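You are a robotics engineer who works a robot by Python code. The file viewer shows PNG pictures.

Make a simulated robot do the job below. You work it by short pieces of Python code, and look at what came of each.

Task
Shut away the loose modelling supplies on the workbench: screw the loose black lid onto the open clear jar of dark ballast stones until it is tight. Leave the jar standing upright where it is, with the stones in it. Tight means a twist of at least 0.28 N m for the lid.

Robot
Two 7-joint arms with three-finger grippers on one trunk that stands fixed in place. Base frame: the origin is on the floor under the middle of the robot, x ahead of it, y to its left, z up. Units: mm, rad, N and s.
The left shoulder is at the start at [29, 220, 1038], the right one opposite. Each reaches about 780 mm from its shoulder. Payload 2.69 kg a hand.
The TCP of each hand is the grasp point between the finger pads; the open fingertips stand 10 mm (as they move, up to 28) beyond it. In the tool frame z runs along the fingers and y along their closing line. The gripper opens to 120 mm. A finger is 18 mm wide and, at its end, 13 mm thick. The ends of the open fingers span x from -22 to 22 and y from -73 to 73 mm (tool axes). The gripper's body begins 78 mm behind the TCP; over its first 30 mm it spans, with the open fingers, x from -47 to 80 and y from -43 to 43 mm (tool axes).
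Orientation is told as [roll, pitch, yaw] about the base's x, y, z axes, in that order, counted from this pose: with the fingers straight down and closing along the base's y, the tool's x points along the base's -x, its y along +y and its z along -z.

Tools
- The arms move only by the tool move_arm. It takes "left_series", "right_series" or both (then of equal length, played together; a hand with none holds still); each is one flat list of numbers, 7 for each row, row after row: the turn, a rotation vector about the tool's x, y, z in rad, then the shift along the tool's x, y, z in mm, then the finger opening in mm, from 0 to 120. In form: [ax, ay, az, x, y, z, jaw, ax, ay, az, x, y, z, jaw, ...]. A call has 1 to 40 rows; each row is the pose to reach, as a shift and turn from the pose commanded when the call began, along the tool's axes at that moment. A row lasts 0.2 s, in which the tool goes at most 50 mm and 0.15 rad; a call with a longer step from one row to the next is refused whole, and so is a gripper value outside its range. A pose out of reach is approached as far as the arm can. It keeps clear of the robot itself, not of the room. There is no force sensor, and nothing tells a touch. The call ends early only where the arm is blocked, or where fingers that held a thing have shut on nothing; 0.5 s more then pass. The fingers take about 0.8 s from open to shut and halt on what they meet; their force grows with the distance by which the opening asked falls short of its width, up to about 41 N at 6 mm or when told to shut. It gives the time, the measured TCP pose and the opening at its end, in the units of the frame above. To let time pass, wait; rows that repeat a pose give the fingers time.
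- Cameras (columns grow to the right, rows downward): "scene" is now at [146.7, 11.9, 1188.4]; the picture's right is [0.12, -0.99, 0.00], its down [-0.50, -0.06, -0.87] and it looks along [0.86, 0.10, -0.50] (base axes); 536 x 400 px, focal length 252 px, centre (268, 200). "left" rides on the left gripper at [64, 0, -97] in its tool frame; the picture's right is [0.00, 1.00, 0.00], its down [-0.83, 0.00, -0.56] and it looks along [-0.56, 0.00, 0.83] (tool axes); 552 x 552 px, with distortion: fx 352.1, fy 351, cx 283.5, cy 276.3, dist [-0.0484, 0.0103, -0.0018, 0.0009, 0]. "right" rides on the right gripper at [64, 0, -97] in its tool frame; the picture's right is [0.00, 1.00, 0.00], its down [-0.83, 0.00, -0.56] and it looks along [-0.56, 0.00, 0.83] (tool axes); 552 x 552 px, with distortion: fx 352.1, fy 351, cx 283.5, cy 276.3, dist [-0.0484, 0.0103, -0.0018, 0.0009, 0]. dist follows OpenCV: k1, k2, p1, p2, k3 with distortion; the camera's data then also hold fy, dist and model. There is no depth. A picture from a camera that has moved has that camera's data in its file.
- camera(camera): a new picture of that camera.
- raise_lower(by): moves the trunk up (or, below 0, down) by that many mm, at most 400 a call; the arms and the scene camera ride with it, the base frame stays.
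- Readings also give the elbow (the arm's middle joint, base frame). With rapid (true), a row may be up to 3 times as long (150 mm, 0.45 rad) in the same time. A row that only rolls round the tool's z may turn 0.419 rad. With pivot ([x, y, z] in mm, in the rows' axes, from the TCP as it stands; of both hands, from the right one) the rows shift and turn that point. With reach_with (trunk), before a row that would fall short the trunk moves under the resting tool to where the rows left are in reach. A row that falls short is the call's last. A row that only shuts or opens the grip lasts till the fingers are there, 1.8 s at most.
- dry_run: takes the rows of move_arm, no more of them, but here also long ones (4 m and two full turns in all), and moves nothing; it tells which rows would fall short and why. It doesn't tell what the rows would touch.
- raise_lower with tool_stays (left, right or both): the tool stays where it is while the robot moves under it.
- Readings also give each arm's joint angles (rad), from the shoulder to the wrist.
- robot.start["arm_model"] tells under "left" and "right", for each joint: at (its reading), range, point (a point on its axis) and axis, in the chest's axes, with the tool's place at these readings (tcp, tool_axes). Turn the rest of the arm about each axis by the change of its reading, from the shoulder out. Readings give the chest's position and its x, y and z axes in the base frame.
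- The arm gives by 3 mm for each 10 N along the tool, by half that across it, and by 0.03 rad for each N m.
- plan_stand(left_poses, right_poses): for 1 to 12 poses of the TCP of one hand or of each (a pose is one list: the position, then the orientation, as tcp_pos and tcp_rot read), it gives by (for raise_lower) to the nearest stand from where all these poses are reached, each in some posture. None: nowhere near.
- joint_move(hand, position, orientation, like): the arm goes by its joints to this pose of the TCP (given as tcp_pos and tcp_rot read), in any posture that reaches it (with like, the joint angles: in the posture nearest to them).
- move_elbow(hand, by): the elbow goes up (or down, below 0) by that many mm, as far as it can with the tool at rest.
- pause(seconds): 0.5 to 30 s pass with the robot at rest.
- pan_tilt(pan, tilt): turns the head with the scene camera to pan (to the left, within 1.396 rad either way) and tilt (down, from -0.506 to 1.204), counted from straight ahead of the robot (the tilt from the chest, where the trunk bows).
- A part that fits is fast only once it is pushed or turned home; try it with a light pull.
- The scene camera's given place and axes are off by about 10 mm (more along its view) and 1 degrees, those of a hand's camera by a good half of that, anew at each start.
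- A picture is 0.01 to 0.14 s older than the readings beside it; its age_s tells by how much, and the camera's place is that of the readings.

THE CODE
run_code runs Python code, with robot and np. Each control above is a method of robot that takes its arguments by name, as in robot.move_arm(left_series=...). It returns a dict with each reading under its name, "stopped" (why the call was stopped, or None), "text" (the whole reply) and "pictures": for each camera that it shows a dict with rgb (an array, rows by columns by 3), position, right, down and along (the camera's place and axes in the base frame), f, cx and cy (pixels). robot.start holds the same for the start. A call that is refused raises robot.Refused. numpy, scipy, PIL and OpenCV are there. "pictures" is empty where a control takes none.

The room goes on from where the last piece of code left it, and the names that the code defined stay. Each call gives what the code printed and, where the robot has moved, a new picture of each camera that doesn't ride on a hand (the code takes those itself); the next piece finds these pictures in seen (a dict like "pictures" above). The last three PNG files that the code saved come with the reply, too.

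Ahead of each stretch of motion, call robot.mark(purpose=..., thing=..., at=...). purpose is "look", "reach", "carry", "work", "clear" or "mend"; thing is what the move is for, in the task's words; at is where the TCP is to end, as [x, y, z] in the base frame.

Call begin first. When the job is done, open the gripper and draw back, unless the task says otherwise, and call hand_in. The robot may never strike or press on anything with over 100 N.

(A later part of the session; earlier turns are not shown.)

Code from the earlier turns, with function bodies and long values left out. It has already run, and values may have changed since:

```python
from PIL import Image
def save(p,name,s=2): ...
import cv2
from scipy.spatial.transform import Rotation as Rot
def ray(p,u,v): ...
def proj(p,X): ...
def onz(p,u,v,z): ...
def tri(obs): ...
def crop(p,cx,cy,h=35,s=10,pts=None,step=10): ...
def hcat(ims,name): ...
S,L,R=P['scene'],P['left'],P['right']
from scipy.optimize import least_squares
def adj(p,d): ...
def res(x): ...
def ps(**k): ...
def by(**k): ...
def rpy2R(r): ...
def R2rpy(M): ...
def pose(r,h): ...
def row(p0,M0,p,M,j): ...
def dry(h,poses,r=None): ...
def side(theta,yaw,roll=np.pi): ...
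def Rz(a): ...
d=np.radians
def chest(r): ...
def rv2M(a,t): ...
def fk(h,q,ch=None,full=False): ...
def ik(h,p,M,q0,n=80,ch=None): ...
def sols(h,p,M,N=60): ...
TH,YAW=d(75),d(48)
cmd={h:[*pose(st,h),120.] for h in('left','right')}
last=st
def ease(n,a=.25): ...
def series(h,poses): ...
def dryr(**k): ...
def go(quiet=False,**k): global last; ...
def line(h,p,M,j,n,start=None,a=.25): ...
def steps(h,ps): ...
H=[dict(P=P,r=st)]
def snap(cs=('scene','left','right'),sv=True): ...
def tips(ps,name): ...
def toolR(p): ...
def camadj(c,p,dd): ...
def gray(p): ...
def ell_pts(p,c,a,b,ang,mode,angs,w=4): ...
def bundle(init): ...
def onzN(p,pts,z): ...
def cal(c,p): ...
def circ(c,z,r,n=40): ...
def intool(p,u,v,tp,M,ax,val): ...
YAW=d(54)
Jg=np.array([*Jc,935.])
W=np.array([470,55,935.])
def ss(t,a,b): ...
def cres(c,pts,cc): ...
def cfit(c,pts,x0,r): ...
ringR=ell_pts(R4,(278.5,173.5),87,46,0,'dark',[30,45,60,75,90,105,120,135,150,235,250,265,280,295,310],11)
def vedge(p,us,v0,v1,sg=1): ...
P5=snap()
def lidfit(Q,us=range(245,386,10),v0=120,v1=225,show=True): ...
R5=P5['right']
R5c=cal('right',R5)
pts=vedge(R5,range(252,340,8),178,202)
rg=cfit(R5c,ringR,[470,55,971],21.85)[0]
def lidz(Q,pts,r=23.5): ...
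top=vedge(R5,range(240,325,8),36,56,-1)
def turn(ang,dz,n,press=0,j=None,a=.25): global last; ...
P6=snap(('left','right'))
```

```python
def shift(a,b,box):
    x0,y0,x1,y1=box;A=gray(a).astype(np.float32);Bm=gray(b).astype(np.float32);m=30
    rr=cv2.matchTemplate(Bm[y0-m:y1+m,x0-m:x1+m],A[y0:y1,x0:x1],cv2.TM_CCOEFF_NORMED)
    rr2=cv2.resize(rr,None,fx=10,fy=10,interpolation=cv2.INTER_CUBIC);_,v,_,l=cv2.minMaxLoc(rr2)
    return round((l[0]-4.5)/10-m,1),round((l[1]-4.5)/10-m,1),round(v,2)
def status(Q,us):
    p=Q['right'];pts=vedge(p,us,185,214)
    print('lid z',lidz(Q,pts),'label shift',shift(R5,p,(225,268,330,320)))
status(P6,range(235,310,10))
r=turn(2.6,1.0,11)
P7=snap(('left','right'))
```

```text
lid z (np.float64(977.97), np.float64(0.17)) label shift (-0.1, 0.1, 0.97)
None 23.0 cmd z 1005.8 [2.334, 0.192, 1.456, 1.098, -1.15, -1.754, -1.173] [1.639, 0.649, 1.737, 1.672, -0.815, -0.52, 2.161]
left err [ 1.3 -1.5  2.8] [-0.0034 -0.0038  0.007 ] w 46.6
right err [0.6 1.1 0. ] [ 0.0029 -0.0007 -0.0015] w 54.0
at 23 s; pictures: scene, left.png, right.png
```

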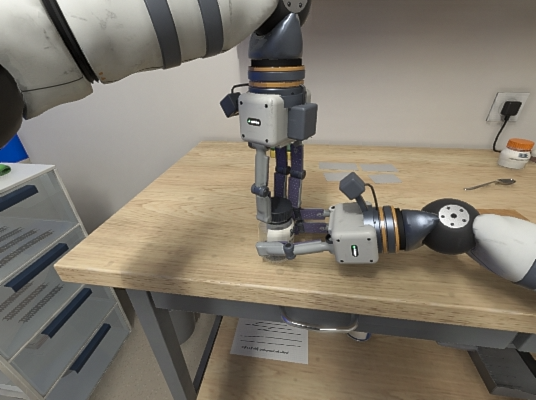

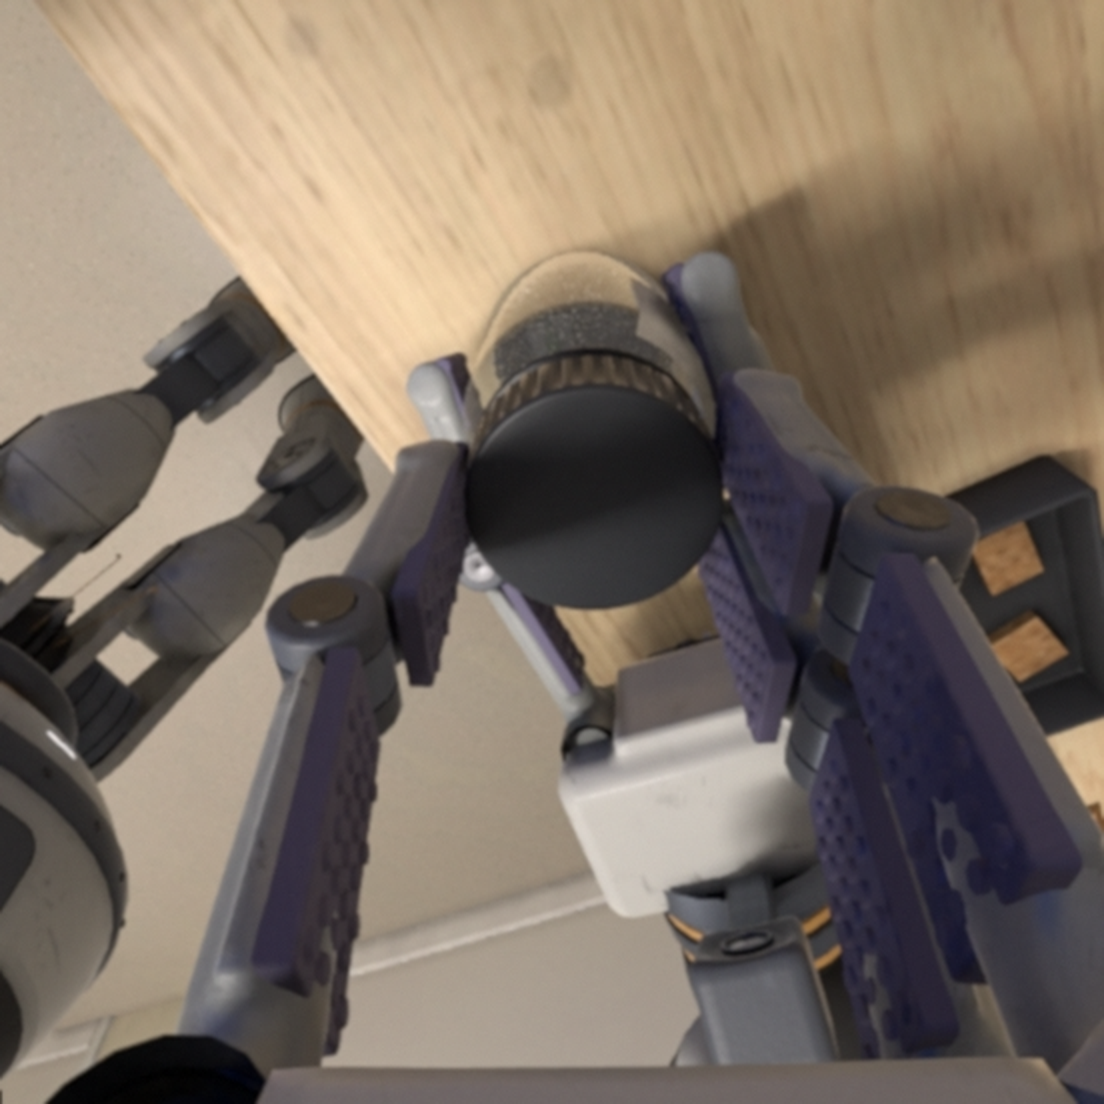

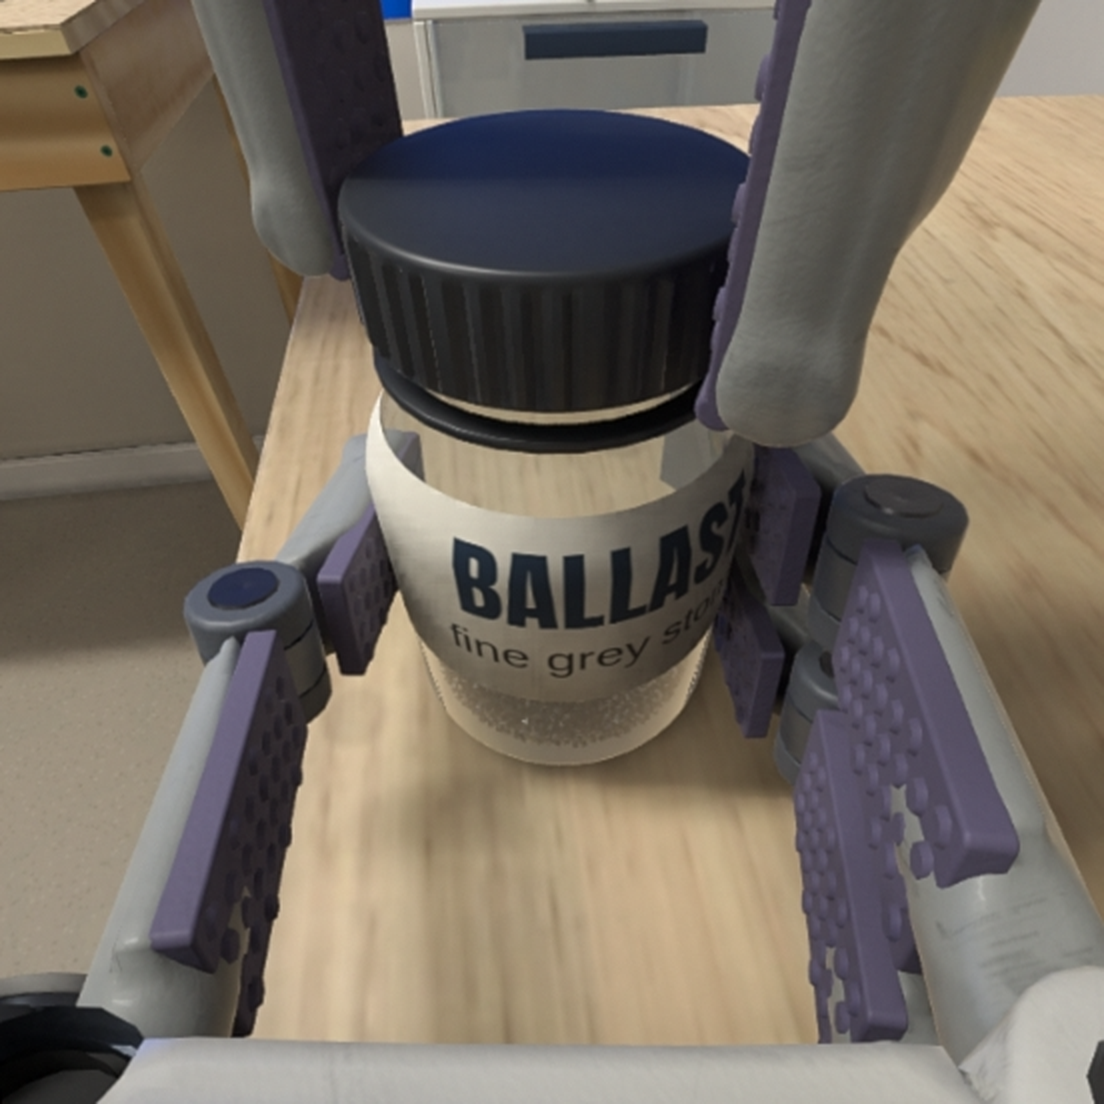

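```python
status(P7,range(240,320,10))
r=turn(.9,.3,5,a=.3)
P8=snap(('left','right'))
def knurl(Qs,name):
    ims=[Image.fromarray(Q['left']['rgb']).crop((230,168,365,225)).resize((135*8,57*8),Image.BICUBIC) for Q in Qs]
    o=Image.new('RGB',(1080,456*len(ims)))
    for i,im in enumerate(ims):o.paste(im.point(lambda v:min(255,int(v*1.8))),(0,456*i))
    o.save(name)
knurl([P7,P8],'k.png')
print(shift(R5,P8['right'],(225,268,330,320)))
```

```text
lid z (np.float64(976.33), np.float64(0.12)) label shift (-0.1, 0.1, 0.97)
None 24.4 cmd z 1005.5 [2.325, 0.182, 1.468, 1.075, -1.166, -1.772, -2.047] [1.655, 0.668, 1.709, 1.714, -0.846, -0.456, 2.196]
left err [1.9 1.  1.2] [0.0059 0.001  0.042 ] w 46.7
right err [ 1.6 -0.3  0. ] [ 0.004  -0.0162 -0.0345] w 53.8
(-9.2, -4.9, 0.83)
at 24 s; pictures: scene, left.png, right.png, k.png
```

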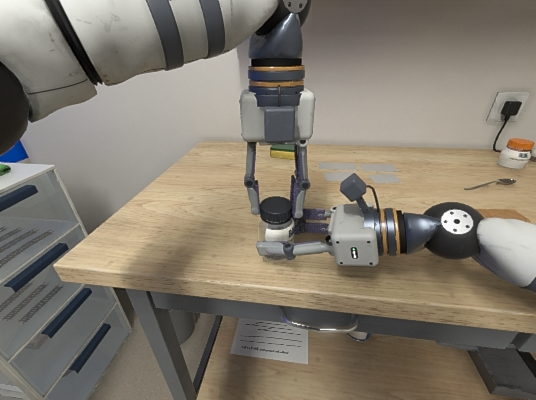

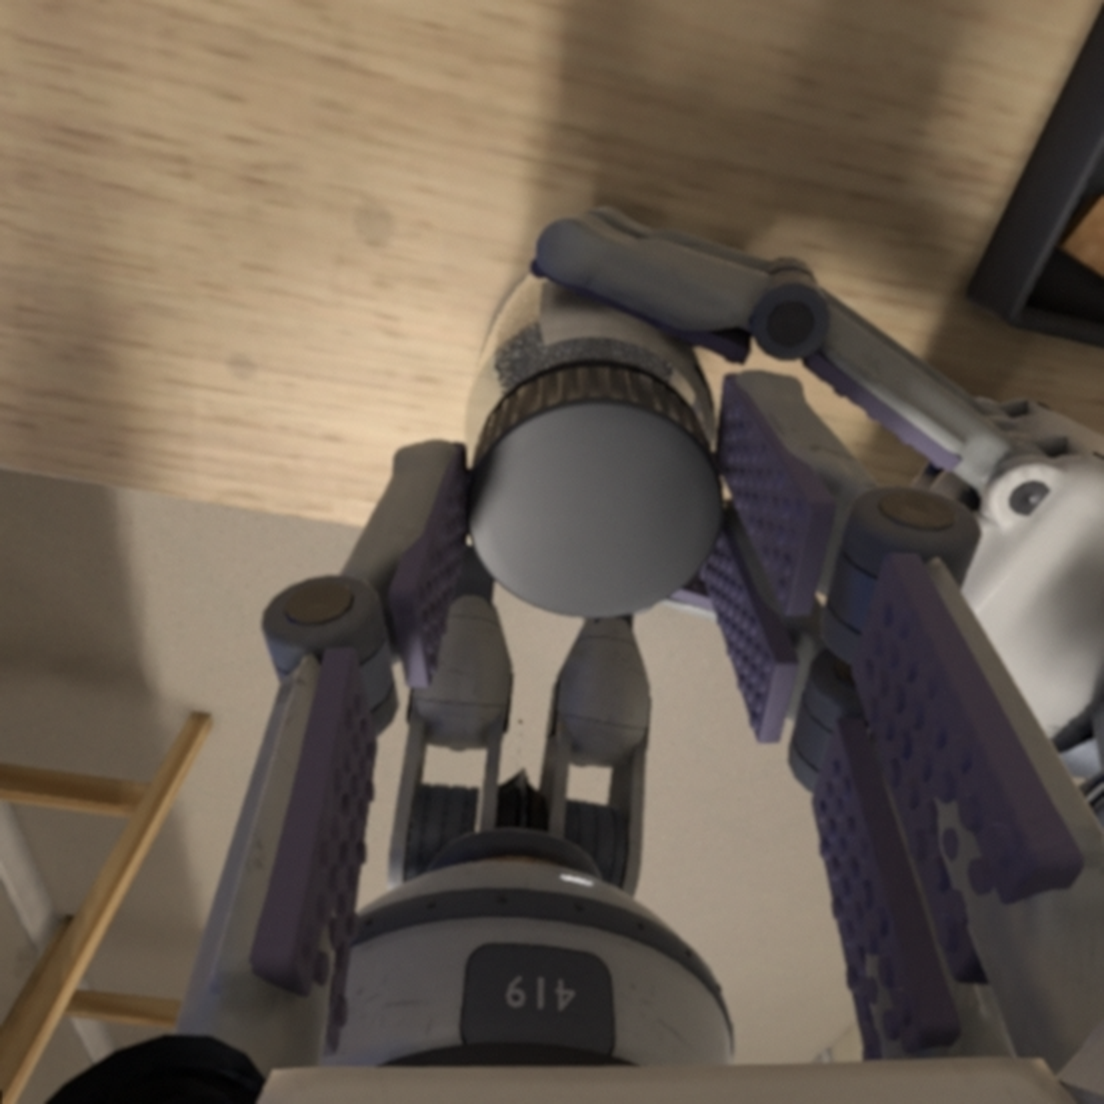

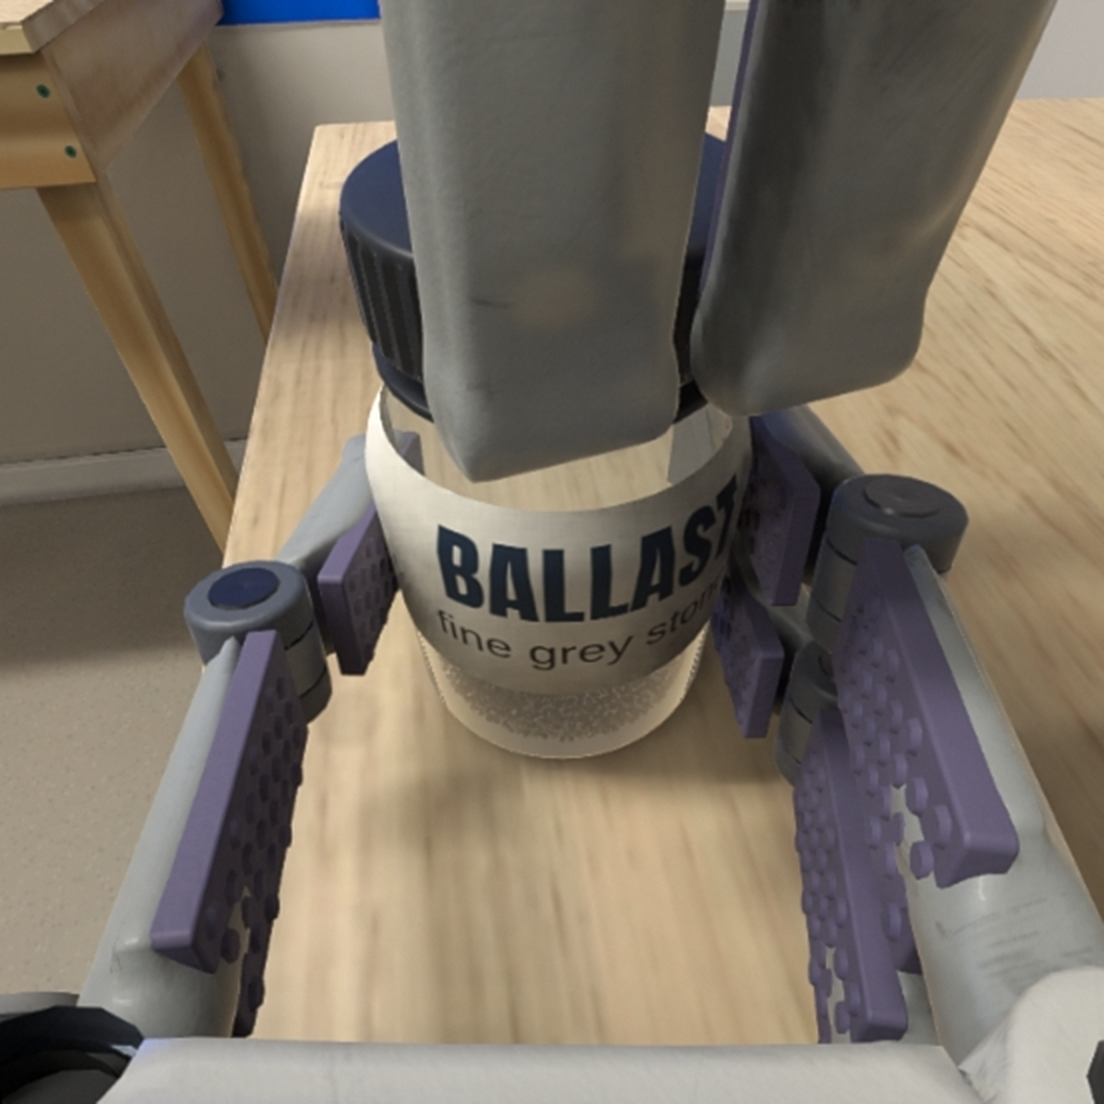

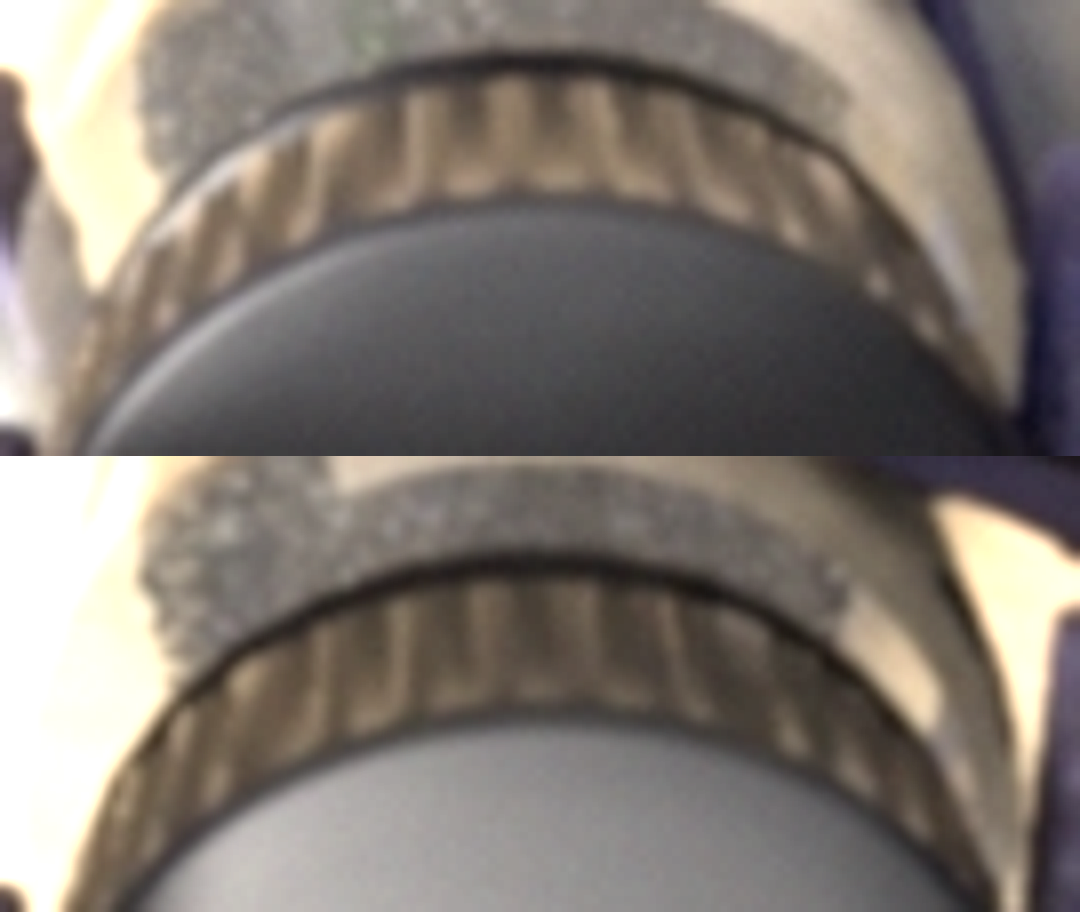

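```python
pl,Ml,_=cmd['left'];end=np.array([400,230,1110.]);n=14
Lp=[(pl+[0,0,1],Ml,66)]
for i in range(1,n+1):
    f=ss(i,3,n);p=pl+(end-pl)*f;p[2]=pl[2]+1+(end[2]-pl[2]-1)*(.5*ss(i,0,5)+.5*ss(i,3,n))
    Lp.append((p,Ml,66+14*f))
print(steps('left',Lp));dryr(left=Lp)
robot.mark(purpose='clear',thing='black lid',at=[400,230,1110])
r=go(left=Lp)
P9=snap(('scene','right'))
```

```text
(np.float64(26.6), 0.0)
dry: every row is in reach
t: 28.1
left_tcp_pos: [401.9, 228.5, 1109.6]
left_tcp_rot: [0.004, 0.003, -3.0]
left_width: 80.6
left_joint angles: [2.679, 0.653, 1.339, 1.354, -0.993, -1.963, -2.255]
left_elbow: [205.5, 376.7, 1211.4]
right_tcp_pos: [470.6, 47.5, 937.0]
right_tcp_rot: [0.012, 1.31, -1.699]
right_width: 53.8
right_joint angles: [1.623, 0.648, 1.765, 1.672, -0.848, -0.536, 2.182]
right_elbow: [272.3, -375.8, 982.2]
left joints allow a turn about the tool's z of: [0.698, -5.411]
trunk travel left (down, up): [-401.0, 36.0]
chest position: [11.1, -0.3, 1042.9]
chest axes: [[0.9557, 0.0, -0.2944], [0.0, 1.0, 0.0], [0.2944, 0.0, 0.9557]]
head pan, tilt: [0.115, 0.524]
left err [ 1.9 -1.5 -0.4] [-0.0035 -0.0035 -0.    ] w 80.6
right err [ 1.7  0.2 -0.1] [ 0.0006 -0.0032 -0.0002] w 53.8
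at 28 s; pictures: scene, scene.png, right.png
```

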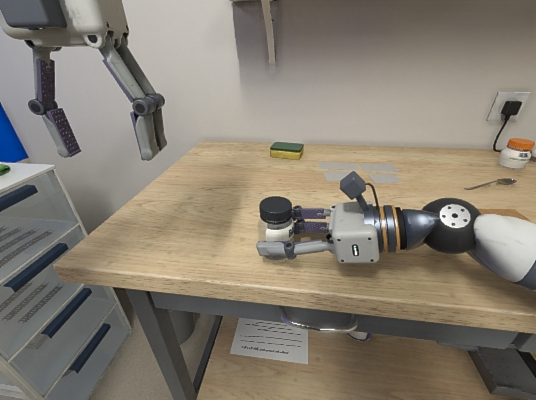

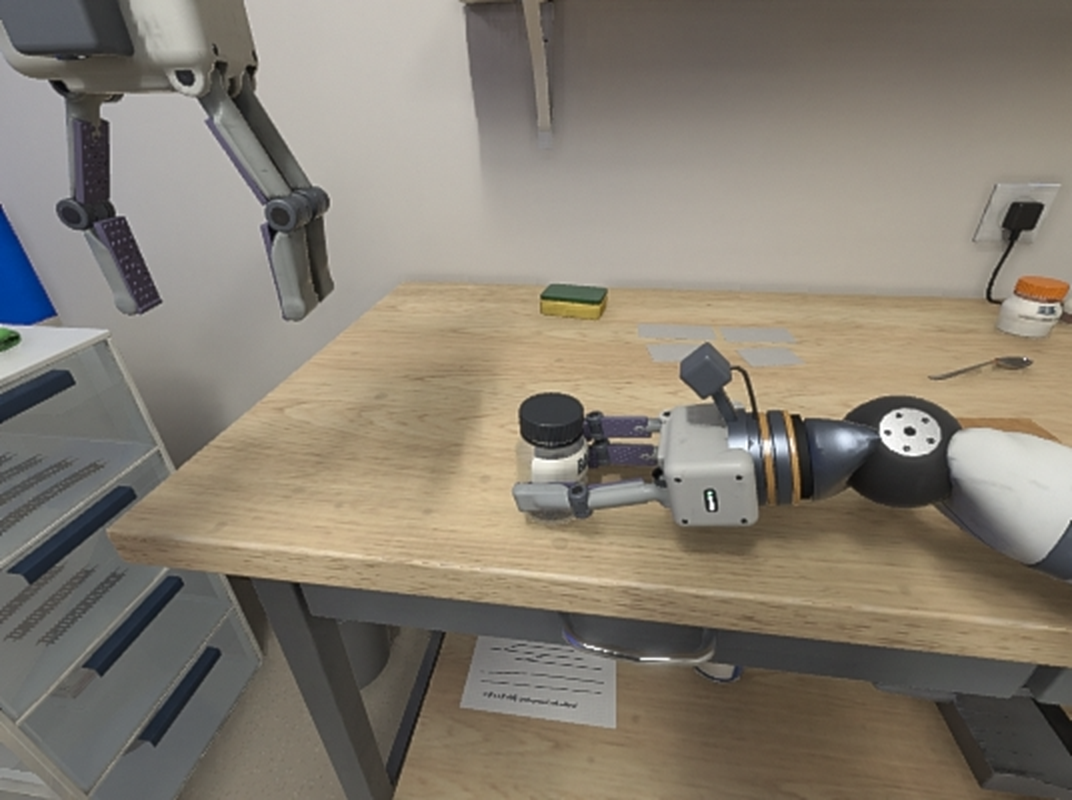

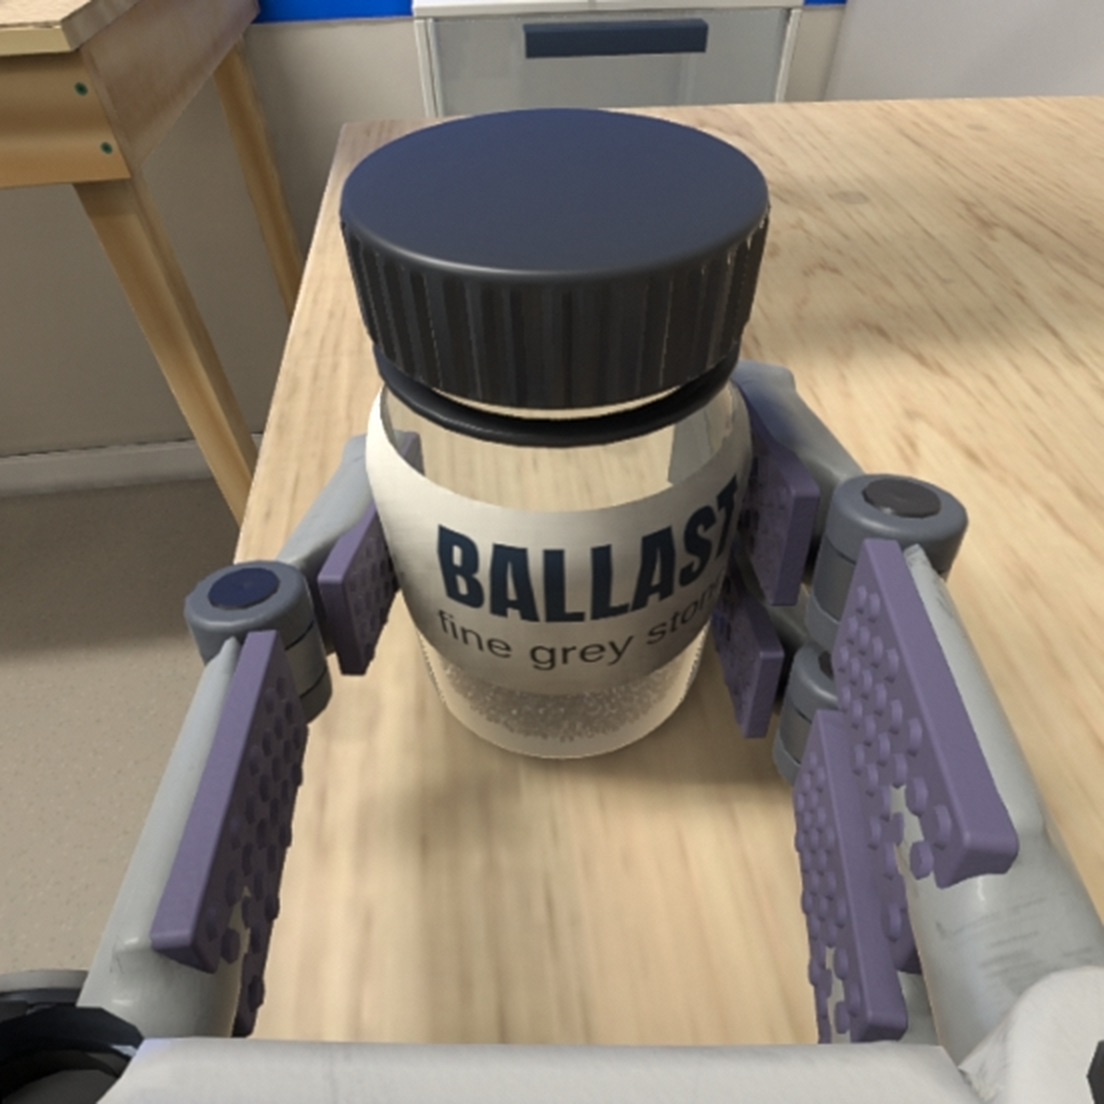

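```python
Jh=Jg-1.5*np.array([np.cos(YAW),np.sin(YAW),0]);n=19;Rp=[]
for i in range(1,n+1):
    f=ss(i,2.5,16);z=45*(ss(i,0,6)-ss(i,12.5,19))
    M=side(TH,d(82)+(YAW-d(82))*f);Rp.append((W+(Jh-W)*f+[0,0,z]-8*M[:,2],M,44))
print(steps('right',Rp));dryr(right=Rp)
robot.mark(purpose='carry',thing='closed jar back to its place',at=[float(v) for v in Rp[-1][0].round()])
r=go(right=Rp)
P10=snap(('right',))
```

```text
(np.float64(27.5), 0.054)
dry: every row is in reach
t: 32.2
left_tcp_pos: [402.2, 228.4, 1109.4]
left_tcp_rot: [0.003, 0.003, -3.0]
left_width: 80.6
left_joint angles: [2.676, 0.653, 1.337, 1.354, -0.995, -1.962, -2.257]
left_elbow: [208.7, 376.1, 1211.4]
right_tcp_pos: [681.2, -79.9, 935.9]
right_tcp_rot: [-0.009, 1.316, -2.205]
right_width: 53.8
right_joint angles: [1.662, 0.471, 1.862, 0.881, -0.759, -0.63, 2.002]
right_elbow: [296.8, -328.6, 992.6]
right joints allow a turn about the tool's z of: [1.745, -5.061]
trunk travel left (down, up): [-401.0, 36.0]
chest position: [10.0, 0.0, 1043.9]
chest axes: [[0.9564, 0.0, -0.2921], [0.0, 1.0, 0.0], [0.2921, 0.0, 0.9564]]
head pan, tilt: [0.115, 0.524]
left err [ 2.2 -1.6 -0.6] [-0.0025 -0.0034 -0.    ] w 80.6
right err [ 0.4  1.6 -1.2] [ 0.007  -0.0023  0.0028] w 53.8
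at 32 s; pictures: scene, right.png
```

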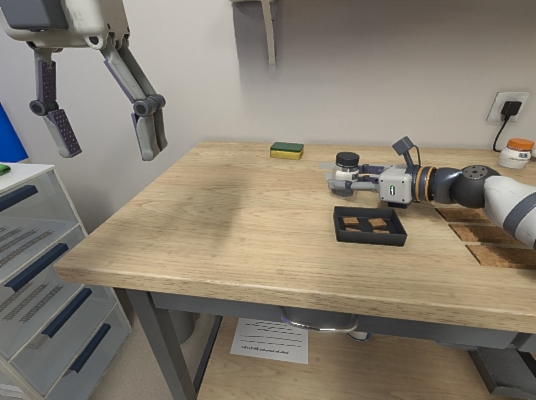

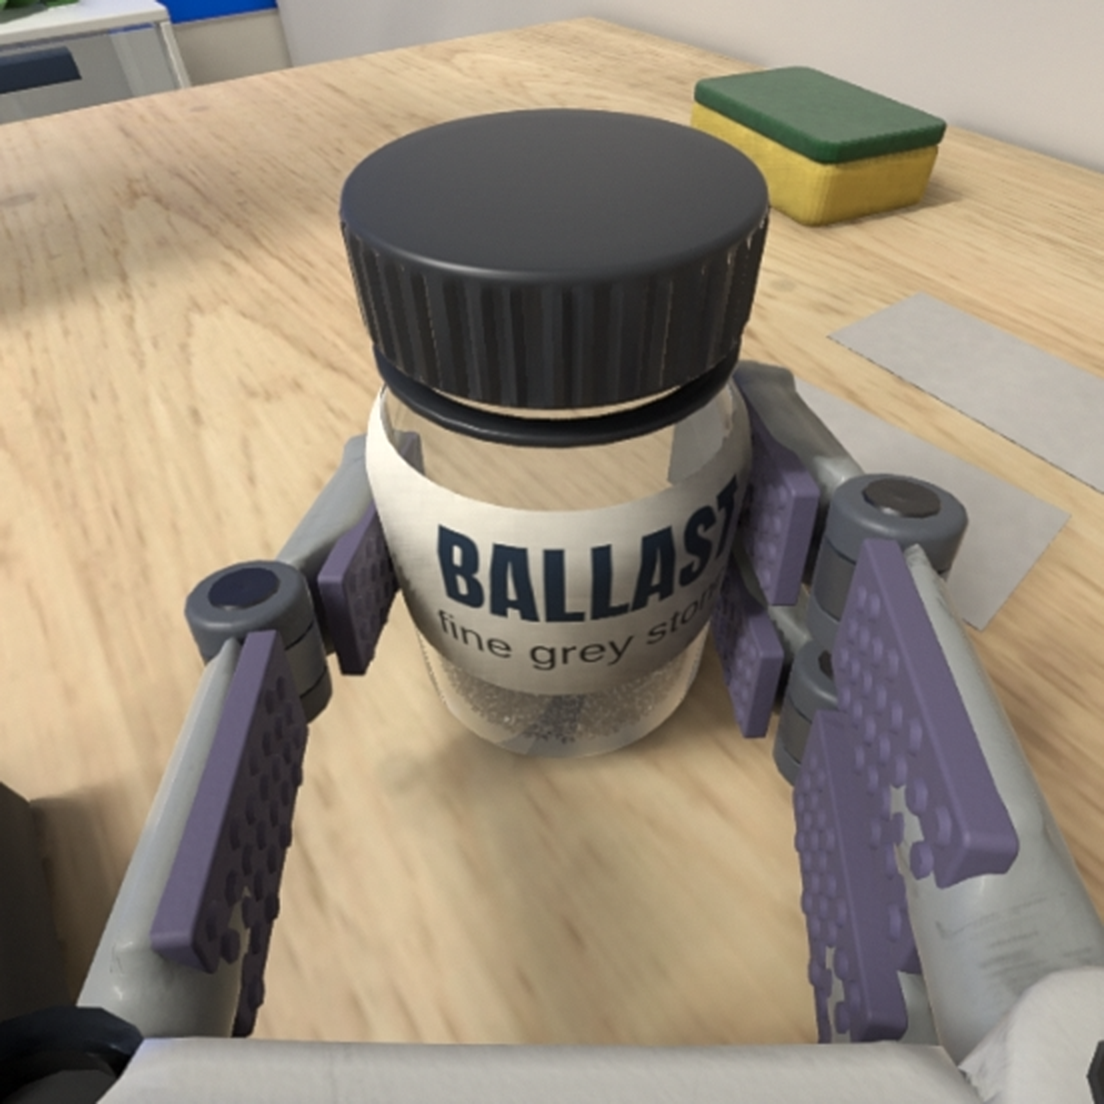

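```python
p,M,_=cmd['right'];end=p-125*M[:,2]+[0,0,45]
Rp=[(p,M,60),(p,M,82)]+line('right',end,M,100,9,start=(p,M,82),a=.35)
dryr(right=Rp)
robot.mark(purpose='clear',thing='closed jar',at=[float(v) for v in end.round()])
r=go(right=Rp)
P11=snap(('scene','right'))
hcat([crop(S,360,200,60,6),crop(P11['scene'],360,200,60,6)],'cmp.png')
```

```text
dry: every row is in reach
t: 35.6
left_tcp_pos: [402.2, 228.5, 1109.2]
left_tcp_rot: [0.004, 0.003, -3.0]
left_width: 80.6
left_joint angles: [2.676, 0.653, 1.339, 1.353, -0.995, -1.963, -2.257]
left_elbow: [208.7, 376.1, 1211.4]
right_tcp_pos: [610.7, -178.7, 1013.0]
right_tcp_rot: [-0.001, 1.313, -2.199]
right_width: 98.3
right_joint angles: [1.78, 0.904, 1.827, 1.335, -0.775, -0.674, 2.224]
right_elbow: [230.2, -430.8, 1027.4]
right joints allow a turn about the tool's z of: [1.92, -5.411]
trunk travel left (down, up): [-401.0, 36.0]
chest position: [10.2, 0.0, 1043.6]
chest axes: [[0.9561, 0.0, -0.2931], [0.0, 1.0, 0.0], [0.2931, 0.0, 0.9561]]
head pan, tilt: [0.115, 0.522]
left err [ 2.2 -1.5 -0.8] [-0.0035 -0.0035 -0.    ] w 80.6
right err [ 0.9  0.4 -1.4] [ 0.0034 -0.0021  0.0011] w 98.3
at 36 s; pictures: scene, scene.png, right.png, cmp.png
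```

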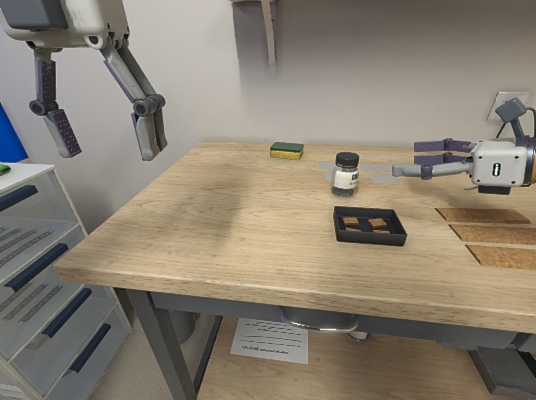

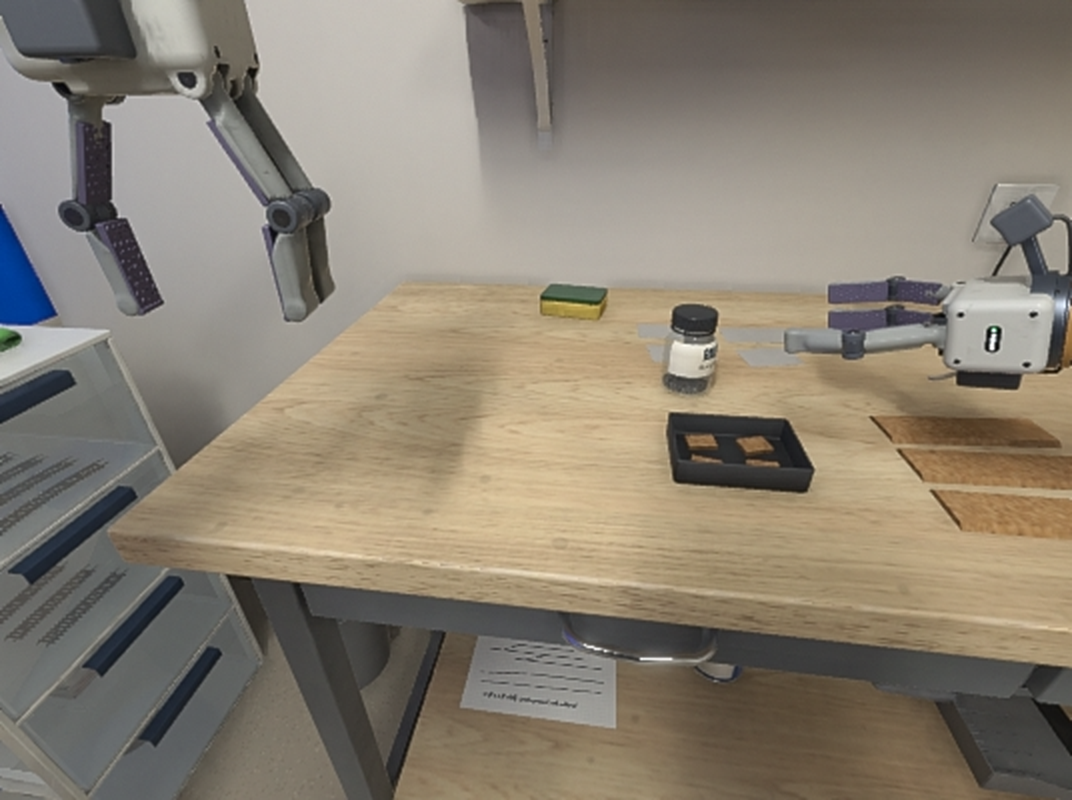

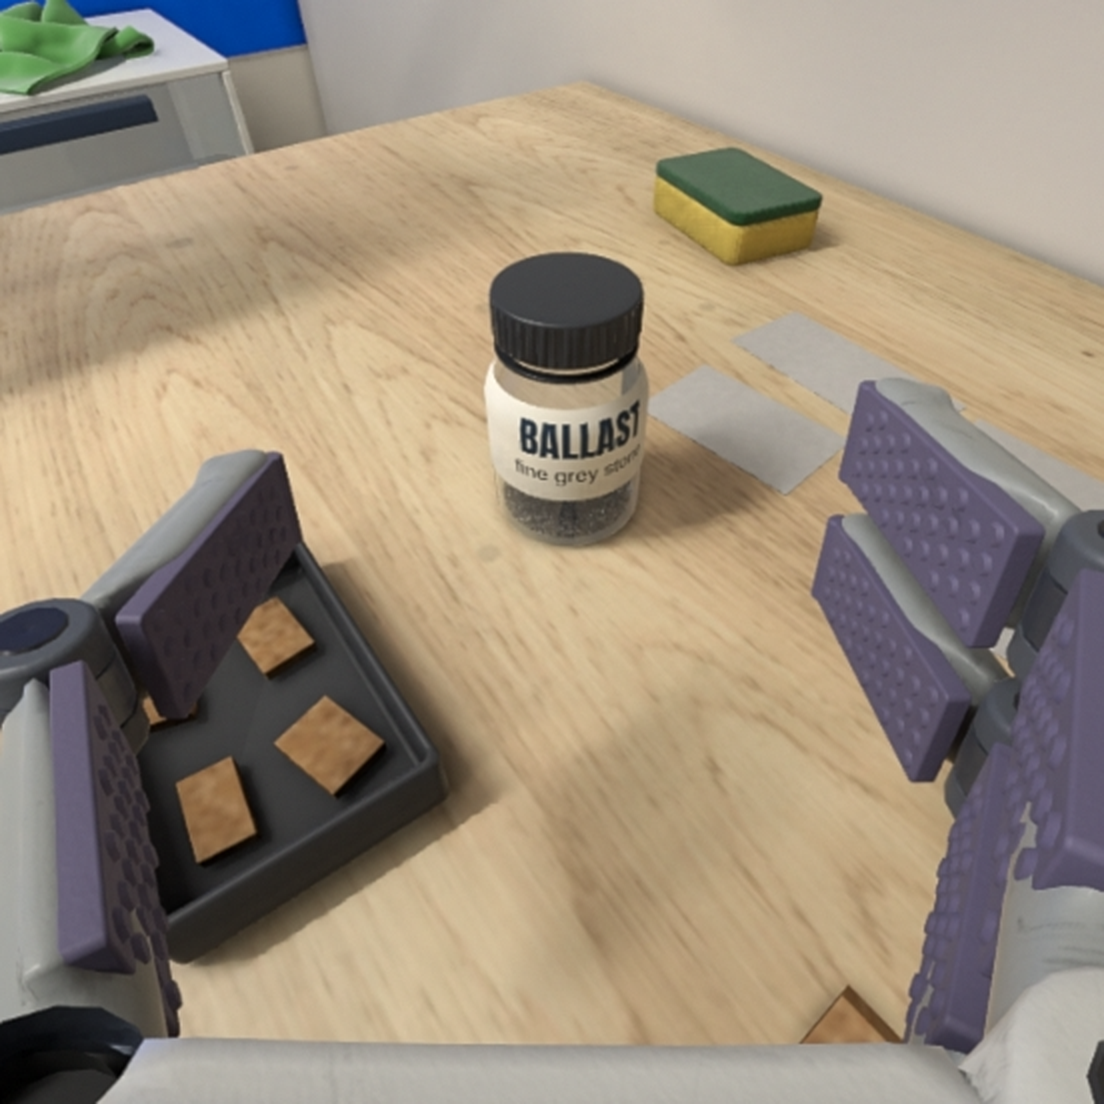

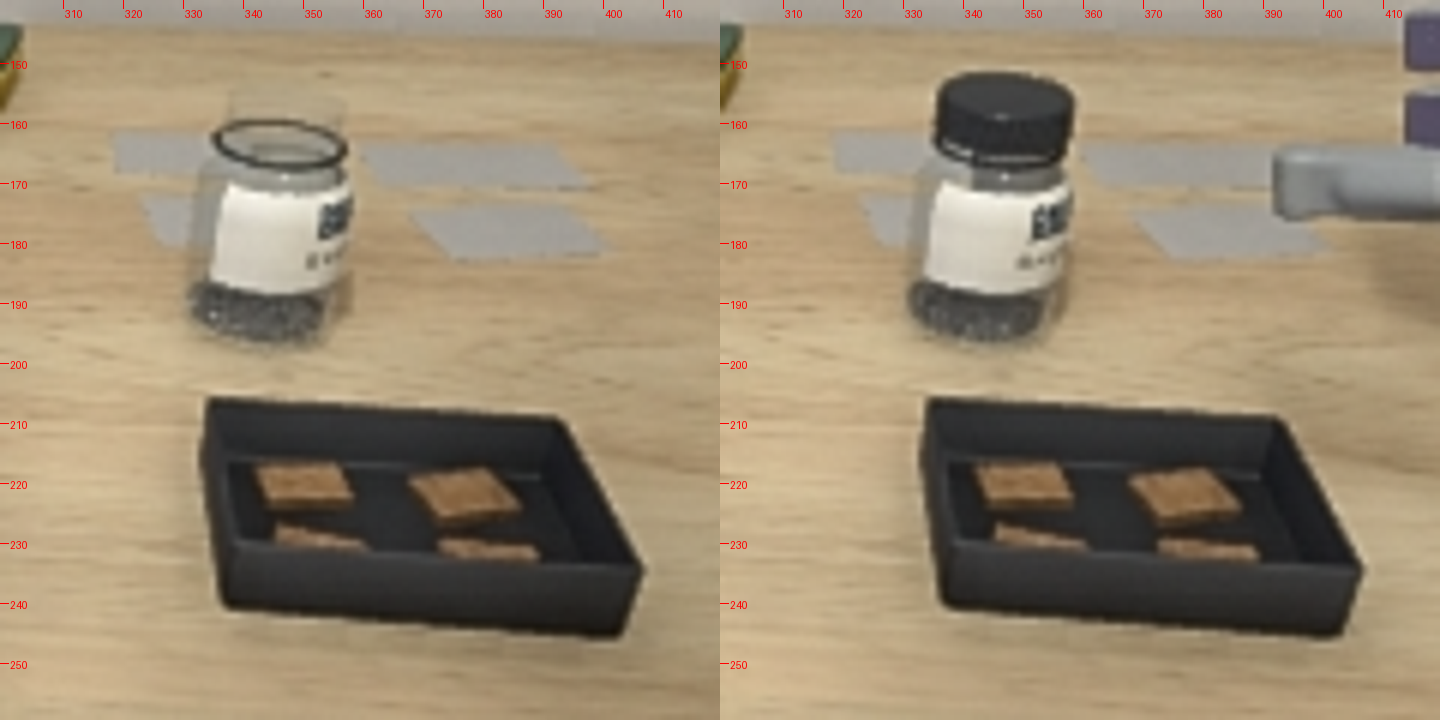

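Request:
hand_in()

```text
Handed in.
```

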